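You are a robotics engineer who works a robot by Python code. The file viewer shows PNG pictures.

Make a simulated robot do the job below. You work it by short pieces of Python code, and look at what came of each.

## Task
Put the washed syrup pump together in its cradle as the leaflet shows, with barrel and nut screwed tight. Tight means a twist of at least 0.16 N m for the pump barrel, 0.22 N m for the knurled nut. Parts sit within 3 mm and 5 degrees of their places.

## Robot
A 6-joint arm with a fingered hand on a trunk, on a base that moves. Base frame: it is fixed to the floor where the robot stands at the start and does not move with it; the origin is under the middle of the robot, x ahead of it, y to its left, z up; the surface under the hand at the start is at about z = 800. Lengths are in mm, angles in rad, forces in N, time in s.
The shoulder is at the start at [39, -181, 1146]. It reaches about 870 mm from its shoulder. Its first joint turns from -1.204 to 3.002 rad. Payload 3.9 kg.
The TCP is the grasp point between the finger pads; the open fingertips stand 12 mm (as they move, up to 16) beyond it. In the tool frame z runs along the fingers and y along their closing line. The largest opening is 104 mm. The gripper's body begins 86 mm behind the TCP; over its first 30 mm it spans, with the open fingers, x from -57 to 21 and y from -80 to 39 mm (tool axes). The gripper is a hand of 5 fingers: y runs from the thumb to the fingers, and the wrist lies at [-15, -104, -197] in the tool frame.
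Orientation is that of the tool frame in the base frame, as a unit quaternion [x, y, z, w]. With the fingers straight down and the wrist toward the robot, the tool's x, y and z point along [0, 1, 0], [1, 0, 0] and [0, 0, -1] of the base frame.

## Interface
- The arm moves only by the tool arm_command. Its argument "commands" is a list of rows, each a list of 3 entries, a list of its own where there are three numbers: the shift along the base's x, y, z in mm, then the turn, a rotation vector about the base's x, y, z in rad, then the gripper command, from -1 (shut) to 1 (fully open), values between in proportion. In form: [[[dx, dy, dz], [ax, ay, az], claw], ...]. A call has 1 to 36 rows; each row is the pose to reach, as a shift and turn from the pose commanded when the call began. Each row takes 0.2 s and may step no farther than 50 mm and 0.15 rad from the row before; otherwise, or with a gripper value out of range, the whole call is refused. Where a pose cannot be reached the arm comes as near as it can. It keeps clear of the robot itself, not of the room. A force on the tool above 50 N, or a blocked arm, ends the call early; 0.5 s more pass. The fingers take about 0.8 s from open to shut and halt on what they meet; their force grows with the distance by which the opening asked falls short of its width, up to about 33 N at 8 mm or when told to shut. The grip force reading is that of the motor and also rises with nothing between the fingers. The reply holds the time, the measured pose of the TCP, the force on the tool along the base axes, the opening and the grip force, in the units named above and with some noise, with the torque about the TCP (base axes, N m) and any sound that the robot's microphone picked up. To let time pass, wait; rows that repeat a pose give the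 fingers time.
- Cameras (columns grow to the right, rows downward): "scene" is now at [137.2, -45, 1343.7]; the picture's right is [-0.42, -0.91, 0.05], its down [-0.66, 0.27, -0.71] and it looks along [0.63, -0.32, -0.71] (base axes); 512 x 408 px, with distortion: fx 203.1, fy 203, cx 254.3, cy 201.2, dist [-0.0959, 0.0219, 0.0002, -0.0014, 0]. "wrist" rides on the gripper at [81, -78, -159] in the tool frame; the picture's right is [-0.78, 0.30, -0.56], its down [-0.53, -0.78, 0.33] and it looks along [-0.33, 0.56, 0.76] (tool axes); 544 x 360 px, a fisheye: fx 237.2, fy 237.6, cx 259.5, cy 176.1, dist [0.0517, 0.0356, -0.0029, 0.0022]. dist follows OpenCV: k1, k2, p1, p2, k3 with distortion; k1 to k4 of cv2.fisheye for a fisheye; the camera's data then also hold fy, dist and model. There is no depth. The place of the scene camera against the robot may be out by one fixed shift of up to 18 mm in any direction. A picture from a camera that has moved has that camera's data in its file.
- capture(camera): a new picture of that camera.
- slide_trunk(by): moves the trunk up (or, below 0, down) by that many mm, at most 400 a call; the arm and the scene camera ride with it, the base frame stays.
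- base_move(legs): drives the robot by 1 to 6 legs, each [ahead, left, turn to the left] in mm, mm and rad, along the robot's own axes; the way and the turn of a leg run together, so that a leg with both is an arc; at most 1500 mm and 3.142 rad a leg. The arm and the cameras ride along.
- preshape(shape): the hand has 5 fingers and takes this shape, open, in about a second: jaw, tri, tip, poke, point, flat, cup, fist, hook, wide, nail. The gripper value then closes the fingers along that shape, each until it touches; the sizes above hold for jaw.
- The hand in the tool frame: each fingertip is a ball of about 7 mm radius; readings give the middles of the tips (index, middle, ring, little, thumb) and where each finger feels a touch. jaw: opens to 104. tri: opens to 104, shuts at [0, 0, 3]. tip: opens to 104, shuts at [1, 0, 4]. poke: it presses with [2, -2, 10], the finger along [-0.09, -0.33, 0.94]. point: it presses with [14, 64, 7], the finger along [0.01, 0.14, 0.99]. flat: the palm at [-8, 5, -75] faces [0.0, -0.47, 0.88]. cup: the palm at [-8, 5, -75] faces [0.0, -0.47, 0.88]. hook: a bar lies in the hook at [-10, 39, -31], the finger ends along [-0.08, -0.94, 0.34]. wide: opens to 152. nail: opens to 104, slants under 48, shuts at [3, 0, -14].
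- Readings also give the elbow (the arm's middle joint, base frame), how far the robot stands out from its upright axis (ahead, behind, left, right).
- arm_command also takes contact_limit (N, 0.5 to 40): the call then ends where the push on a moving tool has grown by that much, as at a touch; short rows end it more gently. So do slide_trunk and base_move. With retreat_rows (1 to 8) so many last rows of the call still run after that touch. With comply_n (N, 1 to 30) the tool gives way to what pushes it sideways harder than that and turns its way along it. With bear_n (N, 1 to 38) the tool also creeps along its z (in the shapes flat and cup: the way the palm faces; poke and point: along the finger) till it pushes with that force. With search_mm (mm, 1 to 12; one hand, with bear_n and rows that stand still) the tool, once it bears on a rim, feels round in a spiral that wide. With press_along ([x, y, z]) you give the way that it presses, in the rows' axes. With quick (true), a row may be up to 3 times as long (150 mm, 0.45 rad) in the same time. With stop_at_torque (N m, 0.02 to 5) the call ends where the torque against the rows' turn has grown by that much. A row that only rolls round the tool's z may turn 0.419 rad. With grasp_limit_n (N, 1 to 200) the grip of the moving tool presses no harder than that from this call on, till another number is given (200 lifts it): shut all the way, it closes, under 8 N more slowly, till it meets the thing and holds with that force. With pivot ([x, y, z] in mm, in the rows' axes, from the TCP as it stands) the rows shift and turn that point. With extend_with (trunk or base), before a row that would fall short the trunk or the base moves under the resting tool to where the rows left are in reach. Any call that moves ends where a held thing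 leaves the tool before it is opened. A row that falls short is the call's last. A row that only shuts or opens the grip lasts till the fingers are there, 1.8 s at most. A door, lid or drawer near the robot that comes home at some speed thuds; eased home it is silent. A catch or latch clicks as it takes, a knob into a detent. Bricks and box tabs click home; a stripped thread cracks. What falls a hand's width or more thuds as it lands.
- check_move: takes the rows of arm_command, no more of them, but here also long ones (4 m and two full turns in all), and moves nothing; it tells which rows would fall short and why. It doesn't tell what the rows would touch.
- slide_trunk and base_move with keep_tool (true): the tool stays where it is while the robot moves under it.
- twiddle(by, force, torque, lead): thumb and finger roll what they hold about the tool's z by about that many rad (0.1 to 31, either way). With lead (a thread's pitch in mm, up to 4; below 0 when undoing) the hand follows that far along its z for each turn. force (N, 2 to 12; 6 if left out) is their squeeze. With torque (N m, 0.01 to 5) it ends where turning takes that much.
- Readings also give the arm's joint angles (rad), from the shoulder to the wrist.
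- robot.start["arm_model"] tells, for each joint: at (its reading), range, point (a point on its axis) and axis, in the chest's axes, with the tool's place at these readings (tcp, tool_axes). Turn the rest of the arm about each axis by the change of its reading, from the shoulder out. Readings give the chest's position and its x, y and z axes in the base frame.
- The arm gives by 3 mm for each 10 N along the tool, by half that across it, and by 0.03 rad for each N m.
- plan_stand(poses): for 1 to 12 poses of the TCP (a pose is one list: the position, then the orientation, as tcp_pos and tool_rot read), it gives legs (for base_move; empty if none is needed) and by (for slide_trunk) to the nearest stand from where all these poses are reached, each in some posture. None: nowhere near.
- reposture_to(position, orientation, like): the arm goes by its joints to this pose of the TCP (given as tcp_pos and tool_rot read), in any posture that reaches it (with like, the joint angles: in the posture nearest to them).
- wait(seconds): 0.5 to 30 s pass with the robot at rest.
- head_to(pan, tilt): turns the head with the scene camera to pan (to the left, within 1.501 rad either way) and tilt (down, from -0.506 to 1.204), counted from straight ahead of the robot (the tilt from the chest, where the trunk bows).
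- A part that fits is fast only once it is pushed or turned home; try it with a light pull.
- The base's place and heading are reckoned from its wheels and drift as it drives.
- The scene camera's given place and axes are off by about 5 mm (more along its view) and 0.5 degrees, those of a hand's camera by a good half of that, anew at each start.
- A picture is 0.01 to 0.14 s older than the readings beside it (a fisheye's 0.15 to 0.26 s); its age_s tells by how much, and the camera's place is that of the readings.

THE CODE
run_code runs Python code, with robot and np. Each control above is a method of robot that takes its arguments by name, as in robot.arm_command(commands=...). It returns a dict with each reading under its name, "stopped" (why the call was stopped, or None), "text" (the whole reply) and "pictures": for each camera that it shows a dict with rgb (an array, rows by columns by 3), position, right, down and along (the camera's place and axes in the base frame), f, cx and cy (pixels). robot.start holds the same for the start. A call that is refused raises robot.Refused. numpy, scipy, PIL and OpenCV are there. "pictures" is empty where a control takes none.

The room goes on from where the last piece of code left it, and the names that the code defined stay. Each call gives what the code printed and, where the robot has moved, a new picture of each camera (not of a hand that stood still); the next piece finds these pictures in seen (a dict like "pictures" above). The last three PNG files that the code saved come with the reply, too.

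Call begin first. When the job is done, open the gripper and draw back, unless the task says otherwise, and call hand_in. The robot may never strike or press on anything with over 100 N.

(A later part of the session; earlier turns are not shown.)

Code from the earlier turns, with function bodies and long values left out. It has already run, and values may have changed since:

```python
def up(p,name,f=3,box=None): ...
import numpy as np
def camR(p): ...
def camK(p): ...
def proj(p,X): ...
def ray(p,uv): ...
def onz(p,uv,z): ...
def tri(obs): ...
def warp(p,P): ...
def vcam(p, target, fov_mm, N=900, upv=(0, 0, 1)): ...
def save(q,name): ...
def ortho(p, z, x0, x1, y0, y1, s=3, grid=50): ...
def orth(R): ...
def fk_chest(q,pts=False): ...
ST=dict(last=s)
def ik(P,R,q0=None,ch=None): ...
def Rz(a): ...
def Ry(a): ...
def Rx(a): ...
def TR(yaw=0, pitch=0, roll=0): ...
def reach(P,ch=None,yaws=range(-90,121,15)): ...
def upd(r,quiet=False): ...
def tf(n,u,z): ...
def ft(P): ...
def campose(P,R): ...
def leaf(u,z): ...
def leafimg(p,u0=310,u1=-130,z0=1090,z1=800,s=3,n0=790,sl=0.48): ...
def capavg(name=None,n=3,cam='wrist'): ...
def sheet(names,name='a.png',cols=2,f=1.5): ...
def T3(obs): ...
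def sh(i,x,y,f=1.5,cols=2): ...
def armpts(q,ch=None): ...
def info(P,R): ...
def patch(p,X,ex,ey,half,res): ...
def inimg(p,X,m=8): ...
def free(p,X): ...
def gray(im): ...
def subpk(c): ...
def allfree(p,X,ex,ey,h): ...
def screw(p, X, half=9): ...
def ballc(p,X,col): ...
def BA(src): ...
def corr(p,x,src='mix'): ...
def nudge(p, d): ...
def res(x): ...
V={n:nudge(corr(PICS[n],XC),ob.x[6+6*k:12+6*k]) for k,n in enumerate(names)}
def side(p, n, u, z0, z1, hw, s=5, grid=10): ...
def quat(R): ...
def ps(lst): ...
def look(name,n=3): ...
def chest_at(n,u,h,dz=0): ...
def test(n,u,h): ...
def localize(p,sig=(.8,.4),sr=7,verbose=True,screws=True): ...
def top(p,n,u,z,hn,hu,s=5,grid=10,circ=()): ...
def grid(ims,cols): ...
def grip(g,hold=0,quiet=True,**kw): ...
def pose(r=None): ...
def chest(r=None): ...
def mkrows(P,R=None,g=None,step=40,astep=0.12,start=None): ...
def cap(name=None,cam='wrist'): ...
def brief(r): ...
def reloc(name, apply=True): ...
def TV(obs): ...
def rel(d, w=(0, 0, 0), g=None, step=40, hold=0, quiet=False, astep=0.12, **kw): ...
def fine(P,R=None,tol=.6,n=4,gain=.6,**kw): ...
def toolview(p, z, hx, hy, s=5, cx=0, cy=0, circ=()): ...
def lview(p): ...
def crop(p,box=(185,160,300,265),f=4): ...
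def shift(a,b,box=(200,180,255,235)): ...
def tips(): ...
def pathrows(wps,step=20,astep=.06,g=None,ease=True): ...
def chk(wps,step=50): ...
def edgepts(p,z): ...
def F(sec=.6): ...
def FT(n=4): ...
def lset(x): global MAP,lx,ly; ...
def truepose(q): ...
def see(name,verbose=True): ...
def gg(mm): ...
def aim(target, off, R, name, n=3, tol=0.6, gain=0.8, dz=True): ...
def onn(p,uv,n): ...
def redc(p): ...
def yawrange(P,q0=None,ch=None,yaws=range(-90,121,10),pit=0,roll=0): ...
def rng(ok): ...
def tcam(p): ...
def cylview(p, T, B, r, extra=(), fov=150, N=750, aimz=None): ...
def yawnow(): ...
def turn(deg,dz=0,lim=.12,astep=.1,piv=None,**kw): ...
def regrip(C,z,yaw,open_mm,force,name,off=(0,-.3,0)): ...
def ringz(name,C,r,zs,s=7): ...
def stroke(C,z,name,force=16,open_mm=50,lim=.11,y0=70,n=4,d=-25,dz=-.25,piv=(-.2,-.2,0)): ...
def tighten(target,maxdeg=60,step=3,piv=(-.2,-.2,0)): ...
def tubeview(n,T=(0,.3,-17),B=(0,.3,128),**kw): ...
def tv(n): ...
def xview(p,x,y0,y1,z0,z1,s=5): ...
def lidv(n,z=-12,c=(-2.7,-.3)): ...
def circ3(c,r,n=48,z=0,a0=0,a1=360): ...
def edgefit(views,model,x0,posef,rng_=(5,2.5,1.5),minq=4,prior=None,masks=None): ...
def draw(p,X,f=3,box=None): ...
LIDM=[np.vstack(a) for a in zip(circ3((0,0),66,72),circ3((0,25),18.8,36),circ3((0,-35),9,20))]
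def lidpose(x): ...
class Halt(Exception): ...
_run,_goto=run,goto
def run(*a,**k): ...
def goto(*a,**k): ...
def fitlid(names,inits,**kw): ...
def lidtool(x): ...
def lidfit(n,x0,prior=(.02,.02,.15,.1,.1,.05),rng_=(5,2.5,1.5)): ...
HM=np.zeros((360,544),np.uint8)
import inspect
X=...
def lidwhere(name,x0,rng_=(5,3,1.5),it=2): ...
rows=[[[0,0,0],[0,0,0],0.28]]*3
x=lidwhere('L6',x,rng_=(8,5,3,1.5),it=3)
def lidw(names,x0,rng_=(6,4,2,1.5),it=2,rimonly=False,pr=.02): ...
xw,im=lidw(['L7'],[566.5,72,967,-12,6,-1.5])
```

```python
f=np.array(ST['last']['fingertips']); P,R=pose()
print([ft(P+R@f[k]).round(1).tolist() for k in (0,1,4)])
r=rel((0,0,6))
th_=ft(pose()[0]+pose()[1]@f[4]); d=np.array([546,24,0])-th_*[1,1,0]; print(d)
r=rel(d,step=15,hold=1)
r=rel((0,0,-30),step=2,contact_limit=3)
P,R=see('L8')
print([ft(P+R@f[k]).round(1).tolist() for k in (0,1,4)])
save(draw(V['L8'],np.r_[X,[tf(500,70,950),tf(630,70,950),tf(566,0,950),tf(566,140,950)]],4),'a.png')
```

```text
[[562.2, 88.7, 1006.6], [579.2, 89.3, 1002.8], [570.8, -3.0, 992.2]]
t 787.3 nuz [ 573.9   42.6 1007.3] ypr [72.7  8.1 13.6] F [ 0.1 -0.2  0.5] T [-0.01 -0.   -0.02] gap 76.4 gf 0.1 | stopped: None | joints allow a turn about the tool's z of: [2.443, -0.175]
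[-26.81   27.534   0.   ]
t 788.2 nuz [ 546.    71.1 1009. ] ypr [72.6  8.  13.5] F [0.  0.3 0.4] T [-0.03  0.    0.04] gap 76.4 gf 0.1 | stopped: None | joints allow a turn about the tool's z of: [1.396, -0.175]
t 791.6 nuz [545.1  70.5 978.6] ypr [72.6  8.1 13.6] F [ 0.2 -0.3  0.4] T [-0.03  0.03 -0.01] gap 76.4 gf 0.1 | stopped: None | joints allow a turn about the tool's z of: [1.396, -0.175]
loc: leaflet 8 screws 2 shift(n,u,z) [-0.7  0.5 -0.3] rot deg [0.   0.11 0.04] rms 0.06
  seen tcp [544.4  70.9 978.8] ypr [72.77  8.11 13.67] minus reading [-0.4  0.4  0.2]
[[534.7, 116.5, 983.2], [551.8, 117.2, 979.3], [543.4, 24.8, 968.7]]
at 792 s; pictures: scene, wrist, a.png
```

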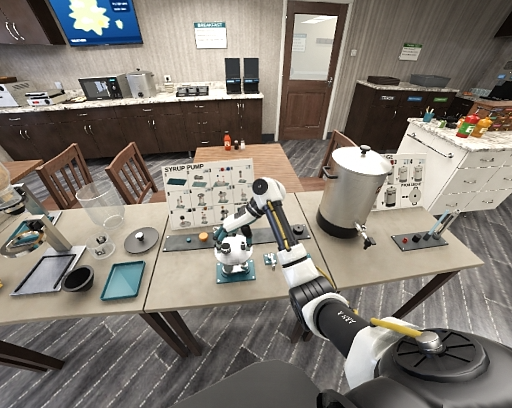

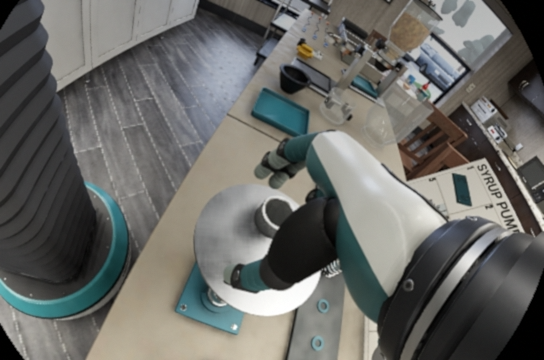

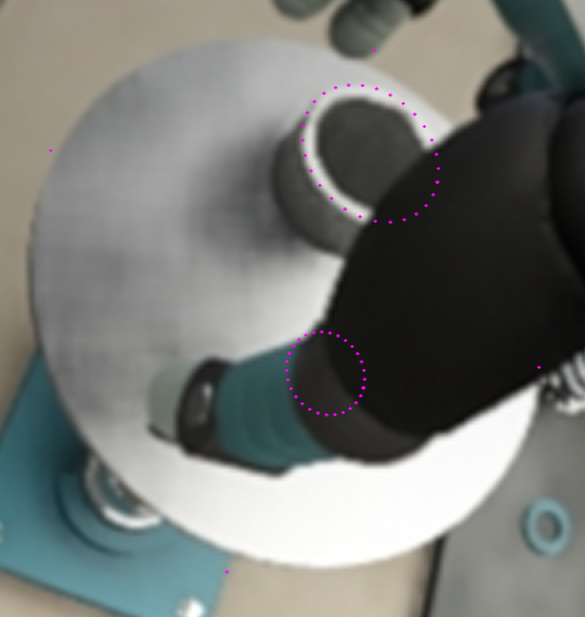

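```python
r=rel((0,0,25),step=10)
r=rel((22,-35,0),step=15,hold=1)
P,R=see('L9')
xw,im=lidw(['L8'],[566.7,72.7,944.5,0,0,-1.2]); save(im,'a.png')
xw,im=lidw(['L9'],xw); save(im,'b.png')
xw,im=lidw(['L9','L8'],xw)
```

```text
t 793.0 nuz [ 545.2   71.  1002.2] ypr [72.6  8.  13.5] F [-0.1 -0.3  0. ] T [0.   0.02 0.  ] gap 76.4 gf 0.2 | stopped: None | joints allow a turn about the tool's z of: [1.396, -0.175]
t 794.1 nuz [ 567.5   33.5 1004.4] ypr [72.7  8.1 13.6] F [-0.2  0.5 -0.4] T [ 0.02 -0.03  0.02] gap 76.4 gf 0.0 | stopped: None | joints allow a turn about the tool's z of: [2.443, -0.175]
loc: leaflet 12 screws 2 shift(n,u,z) [-1.4  0.9 -0.2] rot deg [0.03 0.12 0.06] rms 0.08
  seen tcp [ 565.3   34.6 1003.4] ypr [72.79  8.12 13.68] minus reading [-2.1  1.2 -1. ]
fit [567.15  70.99 946.5    0.07  -0.66  -1.92] n 65 med 0.18
fit [567.17  70.98 946.39   0.12  -0.69  -1.95] n 64 med 0.19
centre [567.2  71.  946.4] small [566.   36.  946.3] big [568.   96.  946.5] normal [-0.012 -0.002  1.   ]
fit [566.97  71.87 946.21  -0.1   -0.89  -1.94] n 74 med 0.17
fit [566.99  71.9  946.15  -0.12  -0.87  -1.95] n 74 med 0.19
centre [567.   71.9 946.1] small [565.8  36.9 946.2] big [567.8  96.9 946.1] normal [-0.015  0.002  1.   ]
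fit [566.96  71.02 947.16  -0.4   -0.88  -1.97] n 140 med 0.25
fit [566.95  71.01 947.17  -0.4   -0.85  -1.99] n 140 med 0.24
centre [566.9  71.  947.2] small [565.7  36.  947.4] big [567.8  96.  947. ] normal [-0.015  0.007  1.   ]
at 795 s; pictures: scene, wrist, a.png, b.png
```

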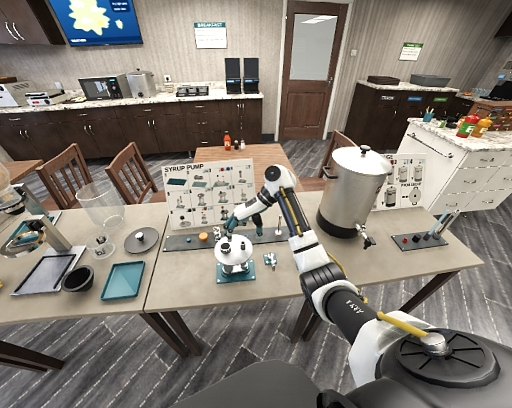

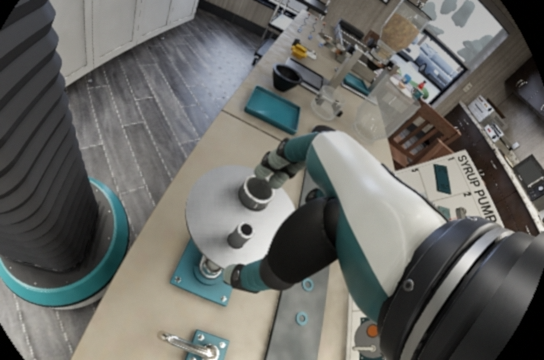

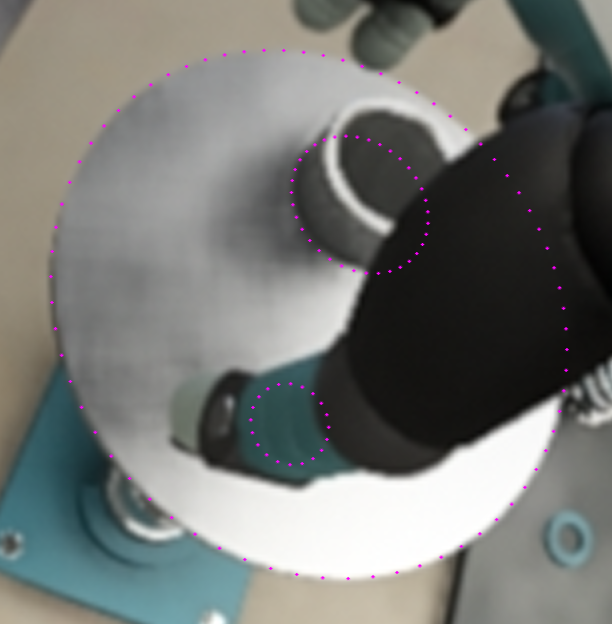

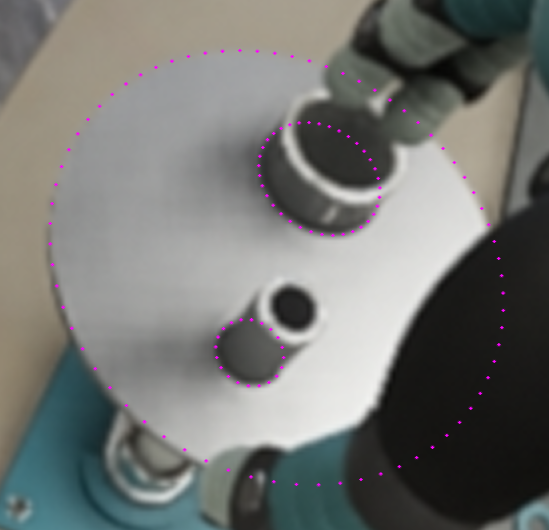

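```python
f=np.array(ST['last']['fingertips']); 
th_=ft(P+R@f[4]); d=np.array([553,67,0])-th_*[1,1,0]; print(th_,d)
r=rel(d,step=20,hold=1)
r=rel((0,0,-28),step=8,contact_limit=4)
r=rel((0,0,-18),step=1.5,contact_limit=6)
print(r['text'][-300:])
P,R=see('L10'); f=np.array(ST['last']['fingertips'])
print([ft(P+R@f[k]).round(1).tolist() for k in (0,1,4)], FT(1))
xw2,im=lidw(['L10'],xw); save(im,'b.png')
```

```text
[564.308 -11.535 993.289] [-11.308  78.535   0.   ]
t 796.0 nuz [ 557.5  113.5 1005.1] ypr [72.6  8.  13.5] F [-0.  -0.3 -0.5] T [-0.    0.01  0.03] gap 76.4 gf 0.1 | stopped: None | joints allow a turn about the tool's z of: [1.222, -0.175]
t 797.6 nuz [556.1 112.6 975.1] ypr [72.6  8.  13.5] F [0.2 0.1 0.9] T [ 0.02 -0.02 -0.03] gap 76.4 gf 0.0 | stopped: None | joints allow a turn about the tool's z of: [1.222, -0.175]
t 800.4 nuz [556.4 115.2 965. ] ypr [72.6  7.7 13.6] F [-1.   0.4  3. ] T [-0.12 -0.03  0.  ] gap 80.2 gf 0.2 | stopped: stopped in row 11: the force on the tool changed by as much as was asked; the commanded pose now lies on the row's line, as far along as the tool got | touch: [-, -, -, -, [-5.3, -50.9, 10.4]] ; joints allow a turn about the tool's z of: [1.222, -0.349] ; stopped in row 11: the force on the tool changed by as much as was asked; the commanded pose now lies on the row's line, as far along as the tool got
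hest position: [28.2, 63.0, 1320.0]
chest axes: [[1.0, 0.0022, -0.0051], [-0.0022, 1.0, 0.002], [0.0051, -0.002, 1.0]]
head pan, tilt: [-0.433, 0.682]
stopped in row 11: the force on the tool changed by as much as was asked; the commanded pose now lies on the row's line, as far along as the tool got
loc: leaflet 5 screws 1 shift(n,u,z) [-0.7  0.   0. ] rot deg [-0.03  0.05  0.12] rms 0.06
  seen tcp [554.5 113.9 964.5] ypr [72.71  7.87 13.69] minus reading [-1.5 -1.2 -0.3]
[[544.9, 159.5, 968.7], [561.9, 160.1, 964.8], [553.6, 67.6, 954.5]] (array([-0.42,  0.81,  2.73]), array([-0.174,  0.019, -0.04 ]))
fit [567.05  71.65 946.2   -0.29  -0.98  -1.95] n 72 med 0.23
fit [567.13  71.37 946.46  -0.11  -0.64  -1.65] n 70 med 0.2
centre [567.1  71.4 946.5] small [566.1  36.4 946.5] big [567.8  96.4 946.4] normal [-0.011  0.002  1.   ]
at 801 s; pictures: scene, wrist, b.png
```

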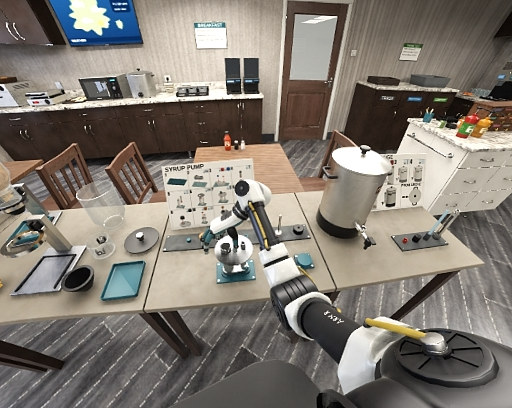

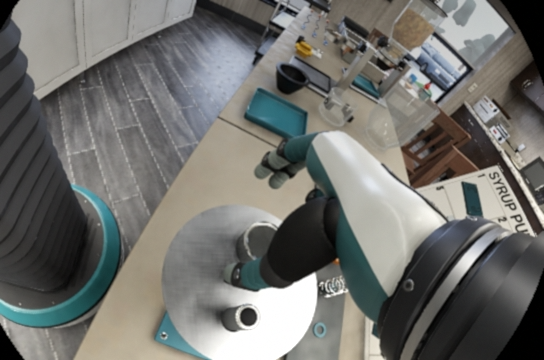

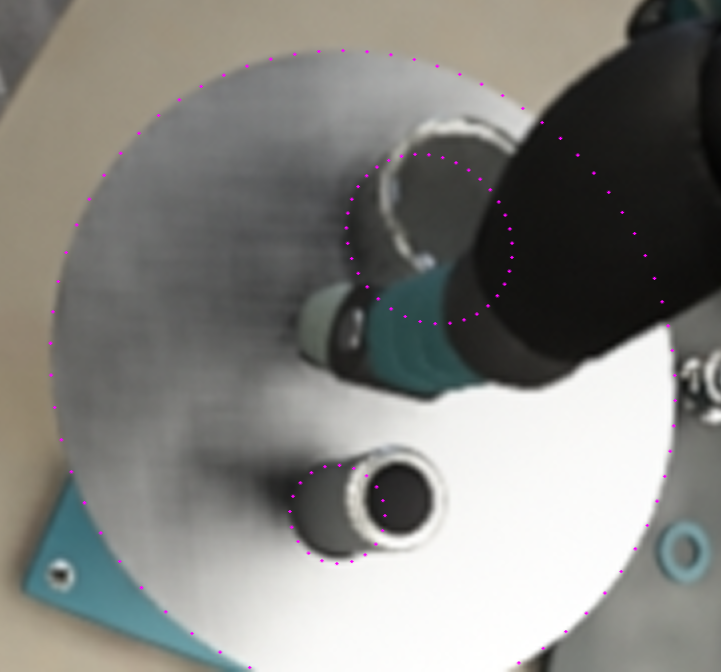

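```python
r=rel((0,0,15),step=8,quiet=True)
r=rel((0,0,90),step=30,hold=1)
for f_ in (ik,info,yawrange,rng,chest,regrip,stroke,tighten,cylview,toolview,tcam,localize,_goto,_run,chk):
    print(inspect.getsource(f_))
```

```text
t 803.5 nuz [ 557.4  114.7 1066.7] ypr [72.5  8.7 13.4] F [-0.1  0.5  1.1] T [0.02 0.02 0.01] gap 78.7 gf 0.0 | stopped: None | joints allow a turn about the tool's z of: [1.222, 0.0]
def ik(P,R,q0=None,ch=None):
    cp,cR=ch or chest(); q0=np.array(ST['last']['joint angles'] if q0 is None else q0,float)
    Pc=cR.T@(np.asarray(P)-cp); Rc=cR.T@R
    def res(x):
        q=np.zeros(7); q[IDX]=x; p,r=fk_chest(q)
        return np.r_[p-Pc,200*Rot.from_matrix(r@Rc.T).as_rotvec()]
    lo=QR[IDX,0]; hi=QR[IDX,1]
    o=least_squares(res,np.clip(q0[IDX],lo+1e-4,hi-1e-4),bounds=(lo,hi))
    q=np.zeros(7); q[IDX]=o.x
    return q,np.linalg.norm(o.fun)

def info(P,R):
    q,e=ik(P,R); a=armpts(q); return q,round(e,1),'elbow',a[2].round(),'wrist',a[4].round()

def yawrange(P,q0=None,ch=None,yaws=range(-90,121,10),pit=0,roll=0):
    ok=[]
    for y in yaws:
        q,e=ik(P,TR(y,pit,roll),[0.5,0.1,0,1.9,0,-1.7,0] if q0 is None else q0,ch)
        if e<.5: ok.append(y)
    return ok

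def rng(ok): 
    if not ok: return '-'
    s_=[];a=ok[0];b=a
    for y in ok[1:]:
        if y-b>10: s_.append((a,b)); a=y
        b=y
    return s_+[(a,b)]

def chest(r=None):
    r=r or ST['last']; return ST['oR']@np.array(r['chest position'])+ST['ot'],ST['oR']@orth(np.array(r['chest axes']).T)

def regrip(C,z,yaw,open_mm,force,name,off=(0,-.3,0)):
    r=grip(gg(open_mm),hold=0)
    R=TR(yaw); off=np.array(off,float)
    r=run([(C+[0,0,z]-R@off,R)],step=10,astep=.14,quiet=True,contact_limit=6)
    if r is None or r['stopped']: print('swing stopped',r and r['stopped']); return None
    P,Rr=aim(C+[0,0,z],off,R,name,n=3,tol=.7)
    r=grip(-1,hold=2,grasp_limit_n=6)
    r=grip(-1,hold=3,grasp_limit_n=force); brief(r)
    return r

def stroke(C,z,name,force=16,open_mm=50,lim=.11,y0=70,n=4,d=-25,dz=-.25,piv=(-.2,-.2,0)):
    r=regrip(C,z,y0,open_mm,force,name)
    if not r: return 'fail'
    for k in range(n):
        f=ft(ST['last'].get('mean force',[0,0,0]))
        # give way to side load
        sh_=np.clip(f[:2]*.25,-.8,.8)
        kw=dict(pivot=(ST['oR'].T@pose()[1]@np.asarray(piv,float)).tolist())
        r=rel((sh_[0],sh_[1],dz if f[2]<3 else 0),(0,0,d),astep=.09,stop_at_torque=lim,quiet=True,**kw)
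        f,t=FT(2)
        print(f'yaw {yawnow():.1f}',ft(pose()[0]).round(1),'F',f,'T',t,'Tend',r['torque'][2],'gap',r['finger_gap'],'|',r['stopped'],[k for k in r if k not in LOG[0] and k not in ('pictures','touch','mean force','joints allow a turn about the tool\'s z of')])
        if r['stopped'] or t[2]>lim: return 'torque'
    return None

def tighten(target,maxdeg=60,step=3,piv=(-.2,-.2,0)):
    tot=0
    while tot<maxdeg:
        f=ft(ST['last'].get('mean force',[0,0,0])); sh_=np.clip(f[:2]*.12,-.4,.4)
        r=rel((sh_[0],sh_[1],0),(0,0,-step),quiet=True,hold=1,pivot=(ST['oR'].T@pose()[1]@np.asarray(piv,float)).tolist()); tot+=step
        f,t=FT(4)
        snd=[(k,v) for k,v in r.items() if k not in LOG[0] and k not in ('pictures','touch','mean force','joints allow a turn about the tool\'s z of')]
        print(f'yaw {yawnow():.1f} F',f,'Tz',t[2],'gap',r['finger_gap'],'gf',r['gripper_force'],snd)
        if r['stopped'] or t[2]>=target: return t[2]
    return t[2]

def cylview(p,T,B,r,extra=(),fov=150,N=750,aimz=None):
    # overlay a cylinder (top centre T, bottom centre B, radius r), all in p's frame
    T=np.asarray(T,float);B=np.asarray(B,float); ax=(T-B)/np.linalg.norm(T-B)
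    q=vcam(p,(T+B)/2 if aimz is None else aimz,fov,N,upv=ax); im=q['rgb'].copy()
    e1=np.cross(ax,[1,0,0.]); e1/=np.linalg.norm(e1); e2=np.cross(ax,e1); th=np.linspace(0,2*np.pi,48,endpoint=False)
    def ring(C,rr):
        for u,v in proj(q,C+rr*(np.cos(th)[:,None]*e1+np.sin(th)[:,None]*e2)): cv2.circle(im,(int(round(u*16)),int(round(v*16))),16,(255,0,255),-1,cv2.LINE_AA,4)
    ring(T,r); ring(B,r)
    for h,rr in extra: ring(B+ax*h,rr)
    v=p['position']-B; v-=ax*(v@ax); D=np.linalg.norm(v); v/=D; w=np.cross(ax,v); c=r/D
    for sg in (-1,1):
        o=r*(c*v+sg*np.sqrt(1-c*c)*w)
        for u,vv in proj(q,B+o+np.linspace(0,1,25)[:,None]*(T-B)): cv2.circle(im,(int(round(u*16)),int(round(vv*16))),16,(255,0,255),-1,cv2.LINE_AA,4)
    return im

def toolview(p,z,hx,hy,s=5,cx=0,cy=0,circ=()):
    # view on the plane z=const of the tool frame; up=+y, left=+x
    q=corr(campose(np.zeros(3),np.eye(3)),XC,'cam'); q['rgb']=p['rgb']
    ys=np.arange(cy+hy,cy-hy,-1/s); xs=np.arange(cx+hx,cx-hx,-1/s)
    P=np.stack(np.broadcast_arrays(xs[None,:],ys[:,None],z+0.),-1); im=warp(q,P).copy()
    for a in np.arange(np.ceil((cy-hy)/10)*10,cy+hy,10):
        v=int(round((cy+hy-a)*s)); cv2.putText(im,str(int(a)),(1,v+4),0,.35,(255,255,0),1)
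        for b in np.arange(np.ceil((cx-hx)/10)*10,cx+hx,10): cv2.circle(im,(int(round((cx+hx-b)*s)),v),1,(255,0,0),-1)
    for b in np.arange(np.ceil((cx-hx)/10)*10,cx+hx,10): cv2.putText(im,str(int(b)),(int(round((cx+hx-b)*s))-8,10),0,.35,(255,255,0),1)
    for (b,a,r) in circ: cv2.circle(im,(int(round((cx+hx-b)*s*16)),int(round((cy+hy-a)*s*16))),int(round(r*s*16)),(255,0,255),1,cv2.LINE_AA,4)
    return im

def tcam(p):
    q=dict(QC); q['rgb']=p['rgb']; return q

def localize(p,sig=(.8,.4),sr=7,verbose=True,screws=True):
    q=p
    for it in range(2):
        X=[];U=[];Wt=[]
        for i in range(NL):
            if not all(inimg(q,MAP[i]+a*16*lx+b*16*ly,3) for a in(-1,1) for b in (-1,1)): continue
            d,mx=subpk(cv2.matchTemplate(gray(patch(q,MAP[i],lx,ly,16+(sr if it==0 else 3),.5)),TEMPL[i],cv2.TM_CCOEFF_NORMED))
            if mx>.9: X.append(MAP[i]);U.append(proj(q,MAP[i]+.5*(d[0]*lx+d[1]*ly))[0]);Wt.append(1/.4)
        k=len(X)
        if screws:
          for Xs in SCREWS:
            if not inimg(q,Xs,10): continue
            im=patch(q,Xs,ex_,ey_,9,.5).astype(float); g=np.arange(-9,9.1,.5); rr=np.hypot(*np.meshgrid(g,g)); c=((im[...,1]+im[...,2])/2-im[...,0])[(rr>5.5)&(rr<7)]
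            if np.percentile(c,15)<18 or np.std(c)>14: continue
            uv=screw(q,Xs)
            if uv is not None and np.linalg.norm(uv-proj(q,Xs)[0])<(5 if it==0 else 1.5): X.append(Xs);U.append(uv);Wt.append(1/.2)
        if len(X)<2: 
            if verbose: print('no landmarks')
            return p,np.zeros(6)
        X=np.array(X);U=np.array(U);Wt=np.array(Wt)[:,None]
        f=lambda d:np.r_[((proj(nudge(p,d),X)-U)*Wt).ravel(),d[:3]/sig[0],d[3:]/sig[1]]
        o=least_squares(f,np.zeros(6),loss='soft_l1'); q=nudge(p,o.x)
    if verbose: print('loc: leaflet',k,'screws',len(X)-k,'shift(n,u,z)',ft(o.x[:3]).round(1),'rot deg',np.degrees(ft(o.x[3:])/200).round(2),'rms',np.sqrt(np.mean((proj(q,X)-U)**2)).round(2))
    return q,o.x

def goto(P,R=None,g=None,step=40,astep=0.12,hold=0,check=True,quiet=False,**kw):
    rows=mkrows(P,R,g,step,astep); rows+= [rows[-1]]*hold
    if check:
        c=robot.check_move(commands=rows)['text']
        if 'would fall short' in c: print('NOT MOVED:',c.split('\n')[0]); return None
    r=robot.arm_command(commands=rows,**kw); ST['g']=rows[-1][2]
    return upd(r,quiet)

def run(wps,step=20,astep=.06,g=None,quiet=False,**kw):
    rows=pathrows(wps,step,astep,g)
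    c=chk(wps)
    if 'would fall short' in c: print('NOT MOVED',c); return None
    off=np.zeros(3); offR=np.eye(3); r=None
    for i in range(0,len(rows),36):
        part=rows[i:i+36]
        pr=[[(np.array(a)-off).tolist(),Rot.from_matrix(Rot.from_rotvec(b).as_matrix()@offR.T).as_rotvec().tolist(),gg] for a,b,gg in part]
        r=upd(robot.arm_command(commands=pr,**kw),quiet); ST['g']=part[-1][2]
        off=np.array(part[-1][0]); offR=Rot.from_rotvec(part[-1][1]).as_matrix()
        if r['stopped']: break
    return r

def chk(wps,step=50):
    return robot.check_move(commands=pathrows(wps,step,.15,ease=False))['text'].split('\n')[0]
at 803 s; pictures: scene, wrist
```

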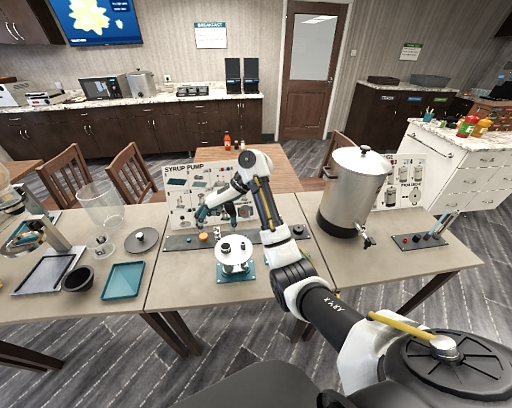

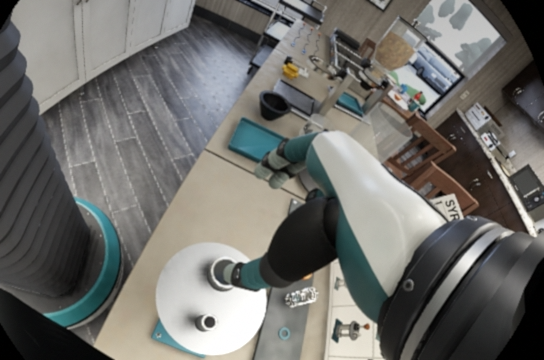

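```python
cp,cR=chest(); rb=np.array(ST['last']['robot x, y, heading']); print(cp,rb, ft(ST['oR']@np.r_[rb[:2],0]+ST['ot']))
b0=ft(ST['oR']@np.r_[rb[:2],0]+ST['ot'])
K={'spring':(737,139,868),'sprUp':(737,139,930),'sprIn':(567,98,1035),'sprIn2':(567,98,975),'piston':(731,-133,908),'pisIn':(567,98,1080),'nut':(737,-229,822),'nutIn':(567,98,1055),'nutOn':(567,98,962),'knob':(737,204,828),'spout':(600,-75,860),'spIn':(566,38,1010)}
for bn,bu,dz in [(b0[0],b0[1],0),(b0[0],b0[1],-45),(40,130,-20),(42,160,-45),(30,190,-45),(42,160,-80)]:
    ch=(cp+tf(bn-b0[0],bu-b0[1],dz),cR)
    print((round(bn),round(bu),dz),{k:rng(yawrange(tf(*v),ch=ch,yaws=range(-60,101,10))) for k,v in K.items()})
```

```text
[  29.871   60.88  1319.1  ] [54.1   60.3   -0.001] [34.941 73.307  0.   ]
(35, 73, 0) {'spring': [(-30, 20)], 'sprUp': [(-50, 40)], 'sprIn': [(-10, 70)], 'sprIn2': [(-10, 90)], 'piston': [(-60, 40)], 'pisIn': [(0, 50)], 'nut': [(-60, -10)], 'nutIn': [(-10, 60)], 'nutOn': [(-20, 90)], 'knob': '-', 'spout': [(-60, 100)], 'spIn': [(-60, 80)]}
(35, 73, -45) {'spring': [(-40, 30)], 'sprUp': [(-50, 50)], 'sprIn': [(0, 50)], 'sprIn2': [(-10, 70)], 'piston': [(-60, 50)], 'pisIn': [(0, 20)], 'nut': [(-60, 10)], 'nutIn': [(0, 30)], 'nutOn': [(-10, 80)], 'knob': '-', 'spout': [(-60, 100)], 'spIn': [(-60, 70)]}
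(40, 130, -20) {'spring': [(-50, 40)], 'sprUp': [(-60, 50)], 'sprIn': [(-60, 60)], 'sprIn2': [(-60, 80)], 'piston': [(-60, 40)], 'pisIn': [(-60, 40)], 'nut': [(-60, -10)], 'nutIn': [(-60, 60)], 'nutOn': [(-60, 80)], 'knob': [(-20, 10)], 'spout': [(-60, 100)], 'spIn': [(-60, 80)]}
(42, 160, -45) {'spring': [(-60, 50)], 'sprUp': [(-60, 60)], 'sprIn': [(-60, 60)], 'sprIn2': [(-60, 80)], 'piston': [(-60, 40)], 'pisIn': [(-60, -20)], 'nut': [(-60, -10)], 'nutIn': [(-60, 60)], 'nutOn': [(-60, 80)], 'knob': [(-40, 30)], 'spout': [(-60, 100)], 'spIn': [(-60, 80)]}
(30, 190, -45) {'spring': [(-60, 40)], 'sprUp': [(-60, 50)], 'sprIn': [(-60, 70)], 'sprIn2': [(-60, 80)], 'piston': [(-60, 20)], 'pisIn': [(-60, -30), (20, 60)], 'nut': [(-50, -30)], 'nutIn': [(-60, 70)], 'nutOn': [(-60, 80)], 'knob': [(-40, 30)], 'spout': [(-60, 100)], 'spIn': [(-60, 80)]}
(42, 160, -80) {'spring': [(-60, 50)], 'sprUp': [(-60, 60)], 'sprIn': [(-60, -10), (40, 50)], 'sprIn2': [(-60, 70)], 'piston': [(-60, 40)], 'pisIn': [(-50, -40)], 'nut': [(-60, 0)], 'nutIn': [(-60, -20)], 'nutOn': [(-60, 70)], 'knob': [(-50, 40)], 'spout': [(-60, 90)], 'spIn': [(-60, 70)]}
at 803 s; pictures: none, as the robot has not moved
```

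```python
r=run([(tf(580,60,1060),TR(20))],step=30,astep=.13)
d=ST['oR'].T@tf(5,77,0); h=ST['last']['robot x, y, heading'][2]
d=Rz(-np.degrees(h))@d
r=upd(robot.base_move(legs=[[float(d[0]),float(d[1]),0.]]),False)
r=upd(robot.slide_trunk(by=-12),False)
r=run([(tf(660,120,1010),TR(0))],step=30,astep=.13)
q=reloc('S0'); P,R=see('S0')
print(ST['last']['robot x, y, heading'],ST['last']['trunk travel left (down, up)'])
```

```text
t 805.8 nuz [ 578.3   59.  1061.5] ypr [19.9 -0.7  0.2] F [-0.3 -0.8 -0.4] T [ 0.02 -0.02 -0.01] gap 78.7 gf 0.1 | stopped: None | joints allow a turn about the tool's z of: [0.349, -0.698]
t 807.5 nuz [ 584.   135.9 1061.6] ypr [20.2 -0.7  0. ] F [ 0.5 -0.8  0.3] T [-0.02  0.    0.02] gap 78.7 gf 0.1 | stopped: None | 
t 808.4 nuz [ 583.9  136.  1051.7] ypr [20.2 -0.7 -0. ] F [-0.6 -0.7  0.8] T [0.02 0.01 0.  ] gap 78.7 gf 0.1 | stopped: None | 
t 809.8 nuz [ 661.9  120.1 1006.5] ypr [ 0.1 -0.4  0.1] F [-0.1 -0.   0.2] T [ 0.01  0.01 -0.03] gap 78.7 gf 0.0 | stopped: None | joints allow a turn about the tool's z of: [2.269, -1.92]
loc: leaflet 90 screws 2 shift(n,u,z) [-1.8 -0.4  1. ] rot deg [0.03 0.02 0.2 ] rms 0.09
loc: leaflet 90 screws 2 shift(n,u,z) [-0.2  0.   0.9] rot deg [ 0.01 -0.01 -0.  ] rms 0.09
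  seen tcp [ 660.   119.9 1008.1] ypr [ 0.37 -0.18  0.06] minus reading [-0.1 -0.   1.2]
[82.4, 135.5, 0.001] [-411.0, 47.0]
at 811 s; pictures: scene, wrist
```

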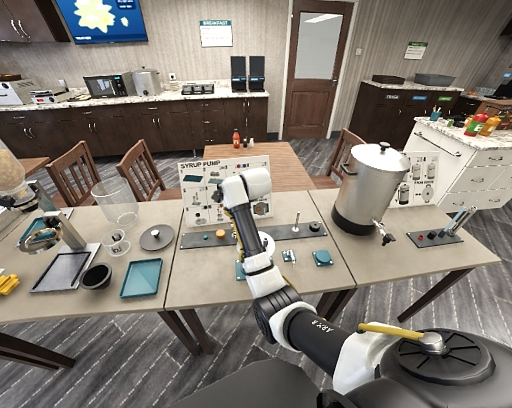

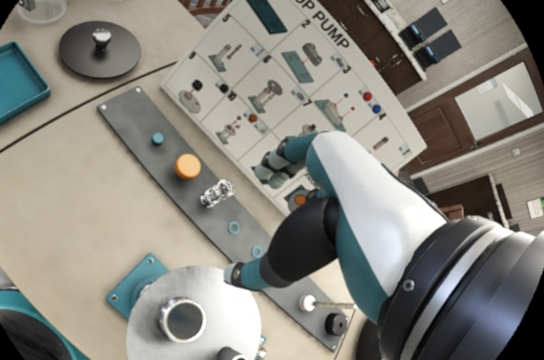

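```python
r=run([(tf(722,139,990),TR(0)),(tf(737,139.5,935),TR(0))],step=25,astep=.1,g=gg(46))
P,R=see('S1')
ims=[cylview(V[n],tf(737,139.5,880),tf(737,139.5,808),13,fov=140,N=600) for n in ('S0','S1')]
save(np.hstack(ims),'a.png')
```

```text
t 812.8 nuz [735.2 138.5 938.7] ypr [-0.1  0.1  0.1] F [-0.2  0.6 -0.7] T [ 0.01 -0.01  0.01] gap 46.3 gf 0.2 | stopped: None | joints allow a turn about the tool's z of: [1.222, -0.873]
loc: leaflet 77 screws 1 shift(n,u,z) [ 0.1  1.1 -1.1] rot deg [ 0.04  0.04 -0.05] rms 0.09
  seen tcp [736.5 138.4 936.4] ypr [-0.08  0.05  0.06] minus reading [-0.3  0.  -1.3]
at 813 s; pictures: scene, wrist, a.png
```

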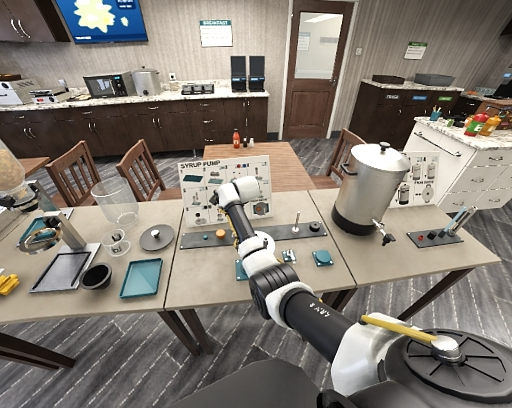

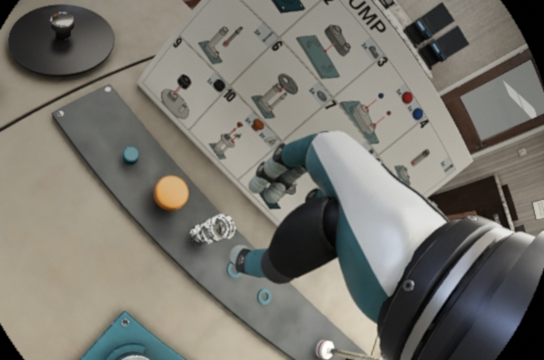

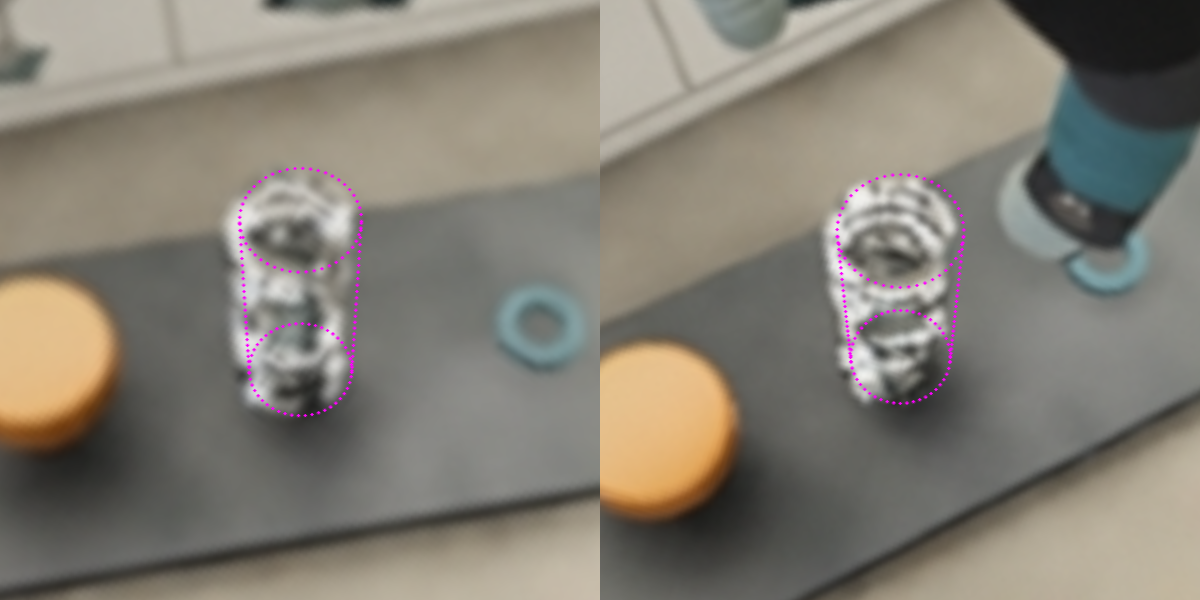

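```python
SP=np.array([737.8,141.0])
r=run([(tf(*SP,895),TR(0))],step=15)
P,R=aim(tf(*SP,895),(0,0,0),TR(0),'S2',n=2)
r=rel((0,0,-22),step=4,contact_limit=3)
P,R=aim(tf(*SP,873),(0,0,0),TR(0),'S3',n=2)
ims=[cylview(V[n],tf(*SP,880),tf(*SP,808),13.3,fov=140,N=600) for n in ('S2','S3')]
save(np.hstack(ims),'a.png')
```

```text
t 814.7 nuz [735.7 140.8 894. ] ypr [-0.1 -0.   0. ] F [-0.2 -0.3 -0.2] T [-0.04 -0.02  0.04] gap 46.3 gf 0.0 | stopped: None | joints allow a turn about the tool's z of: [1.047, -0.873]
  aim err [ 1.5 -0.9  1.8] rot [-0.08  0.03  0.07] seen-reading [ 0.6  1.6 -0.6]
  aim err [0.1 0.  0.3] rot [-0.07  0.06  0.09] seen-reading [-0.4  1.3 -0.1]
t 817.9 nuz [736.2 139.7 871.5] ypr [-0.1  0.1  0.1] F [ 0.2 -0.2 -0.2] T [ 0.03 -0.02  0.03] gap 46.3 gf 0.0 | stopped: None | joints allow a turn about the tool's z of: [1.047, -0.698]
  aim err [0.3 0.1 1.9] rot [-0.07  0.05  0.09] seen-reading [ 0.8  1.  -0.6]
  aim err [-0.1 -0.6 -0.1] rot [-0.07  0.03  0.09] seen-reading [ 0.1 -1.1 -0.5]
at 820 s; pictures: scene, wrist, a.png
```

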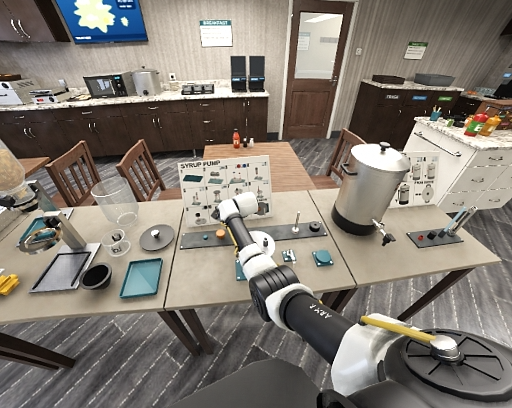

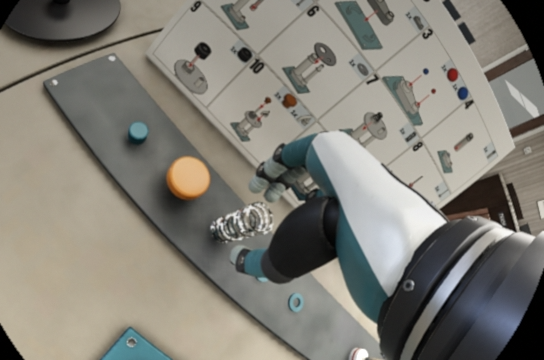

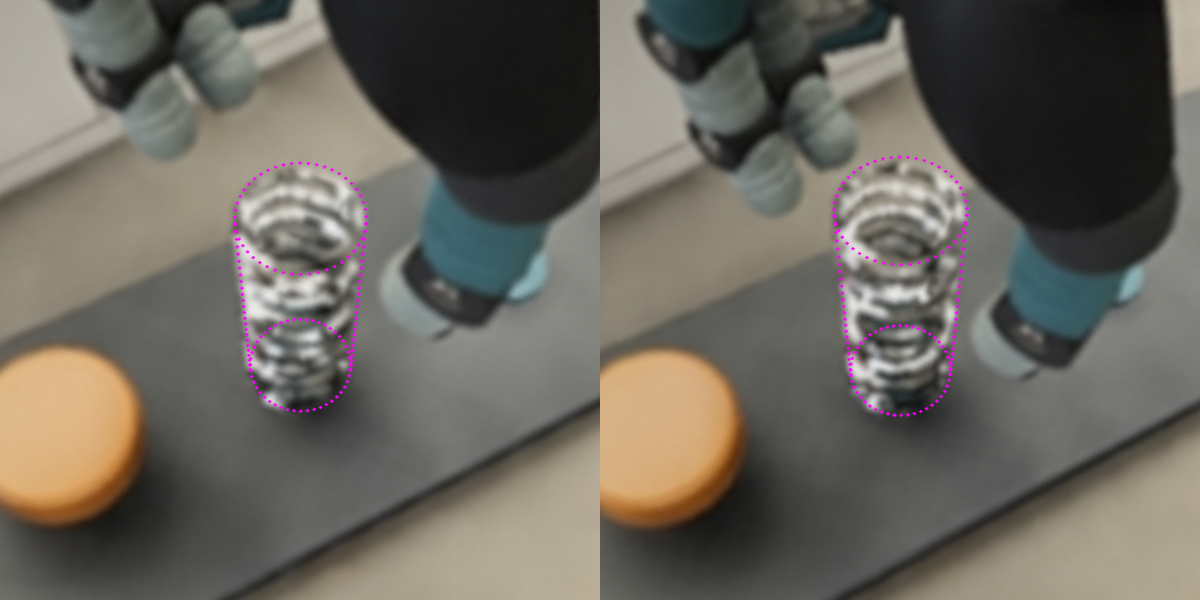

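```python
r=grip(gg(14),hold=4,grasp_limit_n=4); tips(); print(r.get('touch'))
r=grip(gg(14),hold=5,grasp_limit_n=8); tips(); print(r.get('touch'),FT(1))
r=rel((0,0,6),step=3,hold=1); tips()
P,R=see('S4')
save(cylview(tcam(V['S4']),np.array([0,0,-7.]),np.array([0,0,65.]),13.3,fov=120,N=700),'a.png')
```

```text
tips [ 7.4 18.2  4. ] [-8.7 17.8  2.9] [  0.6 -18.8   2.2] gap 24.4 gf 3.8
[[5.5, 12.1, 4.0], [-7.3, 13.0, 2.6], None, None, [0.8, -13.1, 1.9]]
   tips [ 8.5 17.4  4. ] [-7.5 17.1  3.1] [  0.4 -19.4   3. ] gap 20.3 gf 8.0
[[6.2, 13.4, 3.8], [-7.6, 11.7, 2.8], None, None, [1.0, -13.0, 3.0]] (array([ 0.03, -0.05,  0.02]), array([-0.007, -0.013,  0.02 ]))
t 824.1 nuz [736.9 140.9 880.5] ypr [-0.1  0.1  0.1] F [ 0.3 -0.3 -0.6] T [-0.03  0.01  0.01] gap 21.2 gf 8.1 | stopped: None | touch: [[5.4, 13.5, 4.4], [-7.6, 12.3, 2.1], -, -, [2.0, -13.2, 2.9]] ; joints allow a turn about the tool's z of: [1.047, -0.698]
   tips [ 8.5 17.4  4. ] [-8.8 16.   2.9] [  0.9 -18.2   3.6] gap 21.2 gf 8.1
loc: leaflet 71 screws 1 shift(n,u,z) [ 1.   0.8 -0.3] rot deg [-0.    0.01 -0.05] rms 0.09
  seen tcp [737.8 141.3 879.9] ypr [-0.11  0.05  0.04] minus reading [ 0.9  0.6 -0.6]
at 825 s; pictures: scene, wrist, a.png
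```

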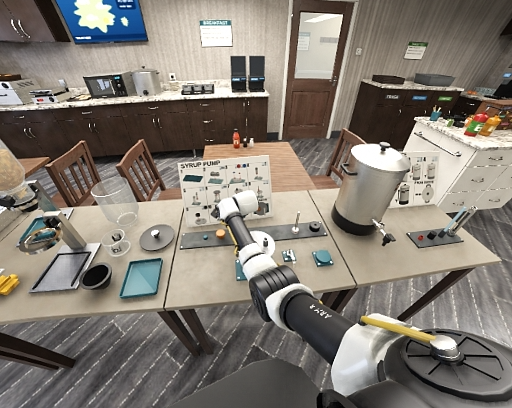

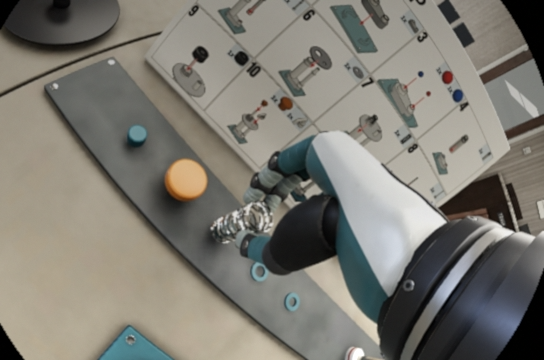

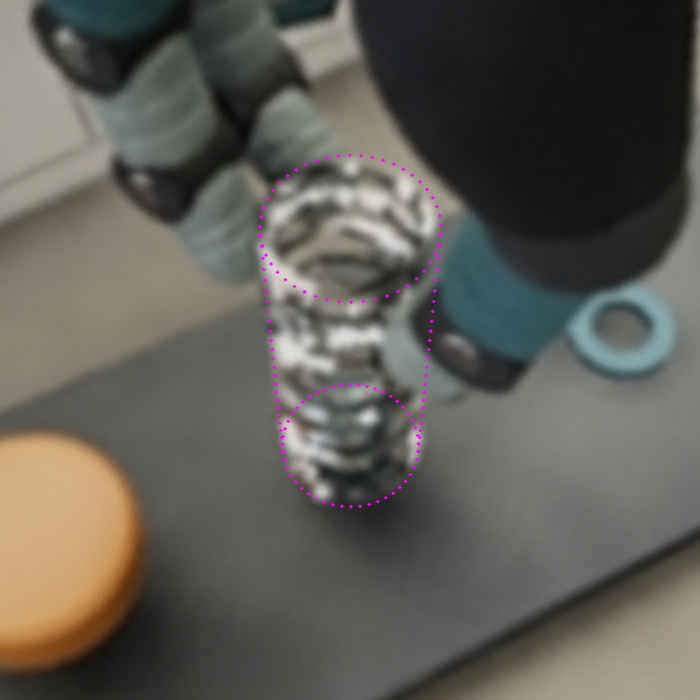

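```python
r=rel((0,0,40),step=6,hold=0); tips()
r=run([(tf(735,141,1000),TR(0)),(tf(690,130,1042),TR(0)),(tf(567.3,97.7,1042),TR(0))],step=18); tips()
P,R=aim(tf(567.3,97.7,975),(0,0,65),TR(0),'S5',n=3)
a=cylview(tcam(V['S5']),np.array([0,0,-7.]),np.array([0,0,65.]),13.3,fov=120,N=700)
b=cylview(V['S5'],tf(567.3,97.7,965),tf(567.3,97.7,946),18,extra=[(19,15)],fov=120,N=700)
save(np.hstack([a,b]),'a.png')
```

```text
t 826.4 nuz [738.8 141.5 920.8] ypr [-0.1  0.1  0.1] F [ 0.6  0.2 -0.2] T [0.04 0.01 0.  ] gap 20.2 gf 7.5 | stopped: None | touch: [[6.0, 12.6, 4.8], [-6.6, 12.0, 2.6], -, -, [1.2, -12.8, 2.2]] ; joints allow a turn about the tool's z of: [1.222, -0.873]
   tips [ 8.5 17.4  4. ] [-8.4 16.4  3.2] [  0.3 -18.3   3.1] gap 20.2 gf 7.5
t 830.6 nuz [ 565.4   97.  1041.3] ypr [ 0.4 -0.  -0.5] F [ 0.2 -0.6 -0.5] T [ 0.01 -0.03 -0.01] gap 20.3 gf 7.5 | stopped: None | touch: [[6.1, 13.0, 4.1], [-6.9, 11.9, 3.4], -, -, [2.3, -12.8, 2.5]] ; joints allow a turn about the tool's z of: [0.175, -1.222]
   tips [ 8.5 17.4  4. ] [-8.4 16.4  3.2] [  1.3 -18.2   2.6] gap 20.3 gf 7.5
  aim err [ 2.3  1.2 -1.9] rot [ 0.42  0.   -0.34] seen-reading [-0.4 -1.2  0. ]
  aim err [-0.3 -0.8  0.1] rot [-0.16  0.05  0.13] seen-reading [ 0.3 -1.2  0.3]
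  aim err [ 0.4 -0.4 -0.2] rot [-0.13  0.06  0.15] seen-reading [ 0.2 -0.2 -0.2]
at 833 s; pictures: scene, wrist, a.png
```

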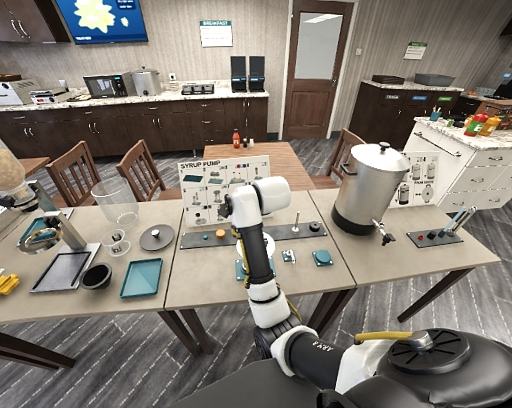

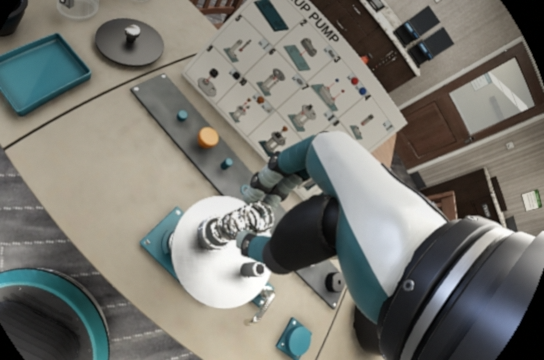

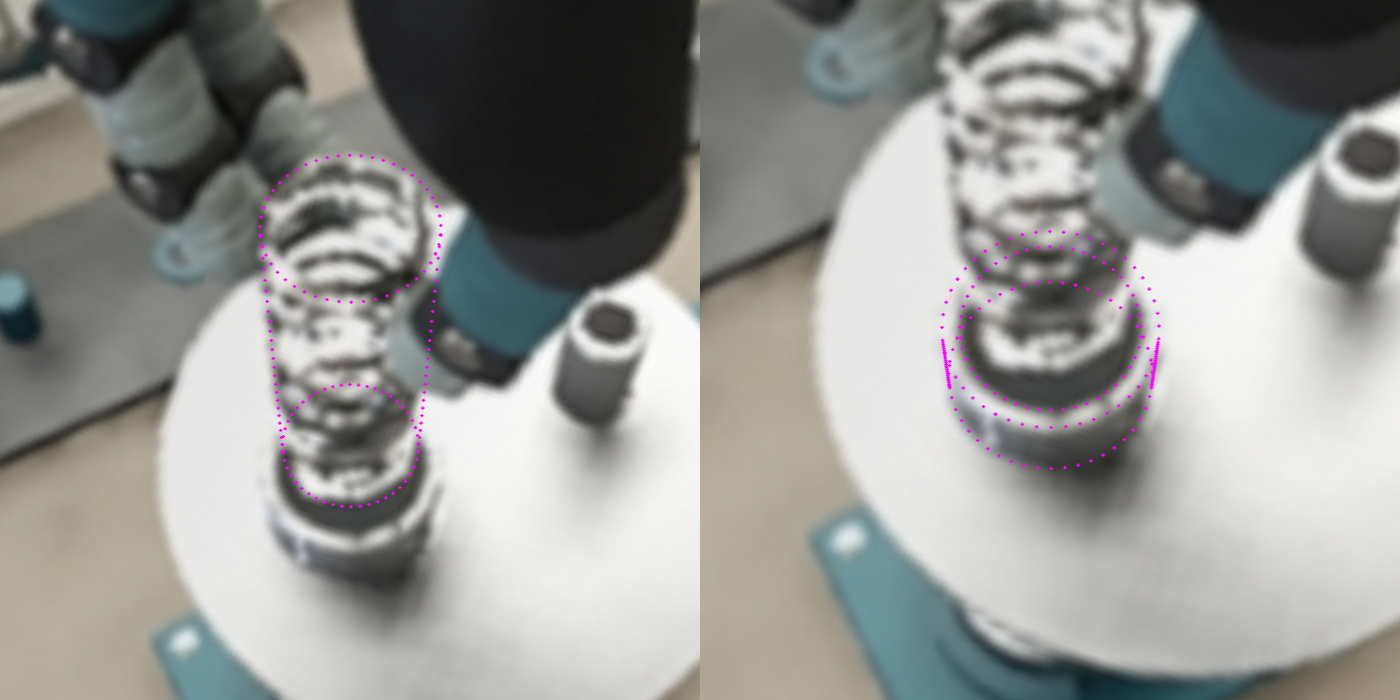

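```python
print(chk([(pose()[0]-[0,0,62],pose()[1])]), ST['last']['joint angles'])
r=rel((0,0,-22),step=2,contact_limit=2)
if not r['stopped']:
    P,R=aim(tf(567.3,97.7,1018),(0,0,0),TR(0),'S6',n=2,tol=.8)
    r=rel((0,0,-39),step=3,contact_limit=2.5)
P,R=see('S7'); print(FT(1))
a=cylview(tcam(V['S7']),np.array([0,0,-7.]),np.array([0,0,65.]),13.3,fov=120,N=700)
b=cylview(V['S7'],tf(567.3,97.7,965),tf(567.3,97.7,946),18,extra=[(19,15)],fov=120,N=700)
save(np.hstack([a,b]),'a.png')
```

```text
every row is in reach [0.429, -0.087, 0.0, 2.059, -0.091, -1.833, -0.038]
t 835.7 nuz [ 567.7   98.1 1019.8] ypr [-0.1 -0.   0.2] F [-0.  -0.2 -0.4] T [-0.    0.01  0.01] gap 20.3 gf 7.9 | stopped: None | touch: [[6.0, 13.3, 4.3], [-7.8, 12.0, 2.9], -, -, [1.0, -12.8, 3.5]] ; joints allow a turn about the tool's z of: [0.175, -1.396]
  aim err [-1.   0.7 -0.9] rot [-0.17 -0.04  0.12] seen-reading [ 0.6 -1.  -0.8]
  aim err [0.  0.3 0.7] rot [-0.16  0.05  0.12] seen-reading [0.5 0.2 0.4]
t 840.1 nuz [567.4  99.  978.4] ypr [ 0.2 -0.2  0. ] F [ 0.6 -0.5 -0.8] T [-0.    0.04  0.02] gap 20.3 gf 7.8 | stopped: None | touch: [[6.0, 13.5, 3.6], [-7.1, 11.7, 3.0], -, -, [0.8, -13.1, 2.7]] ; joints allow a turn about the tool's z of: [0.175, -1.396]
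loc: leaflet 105 screws 2 shift(n,u,z) [ 0.3 -0.4 -0.8] rot deg [-0.01  0.07 -0.08] rms 0.07
  seen tcp [567.2  98.2 978.4] ypr [ 0.16 -0.15 -0.03] minus reading [-0.3 -0.9 -0.3]
(array([-0.16, -0.17, -0.41]), array([0.  , 0.  , 0.04]))
at 841 s; pictures: scene, wrist, a.png
```

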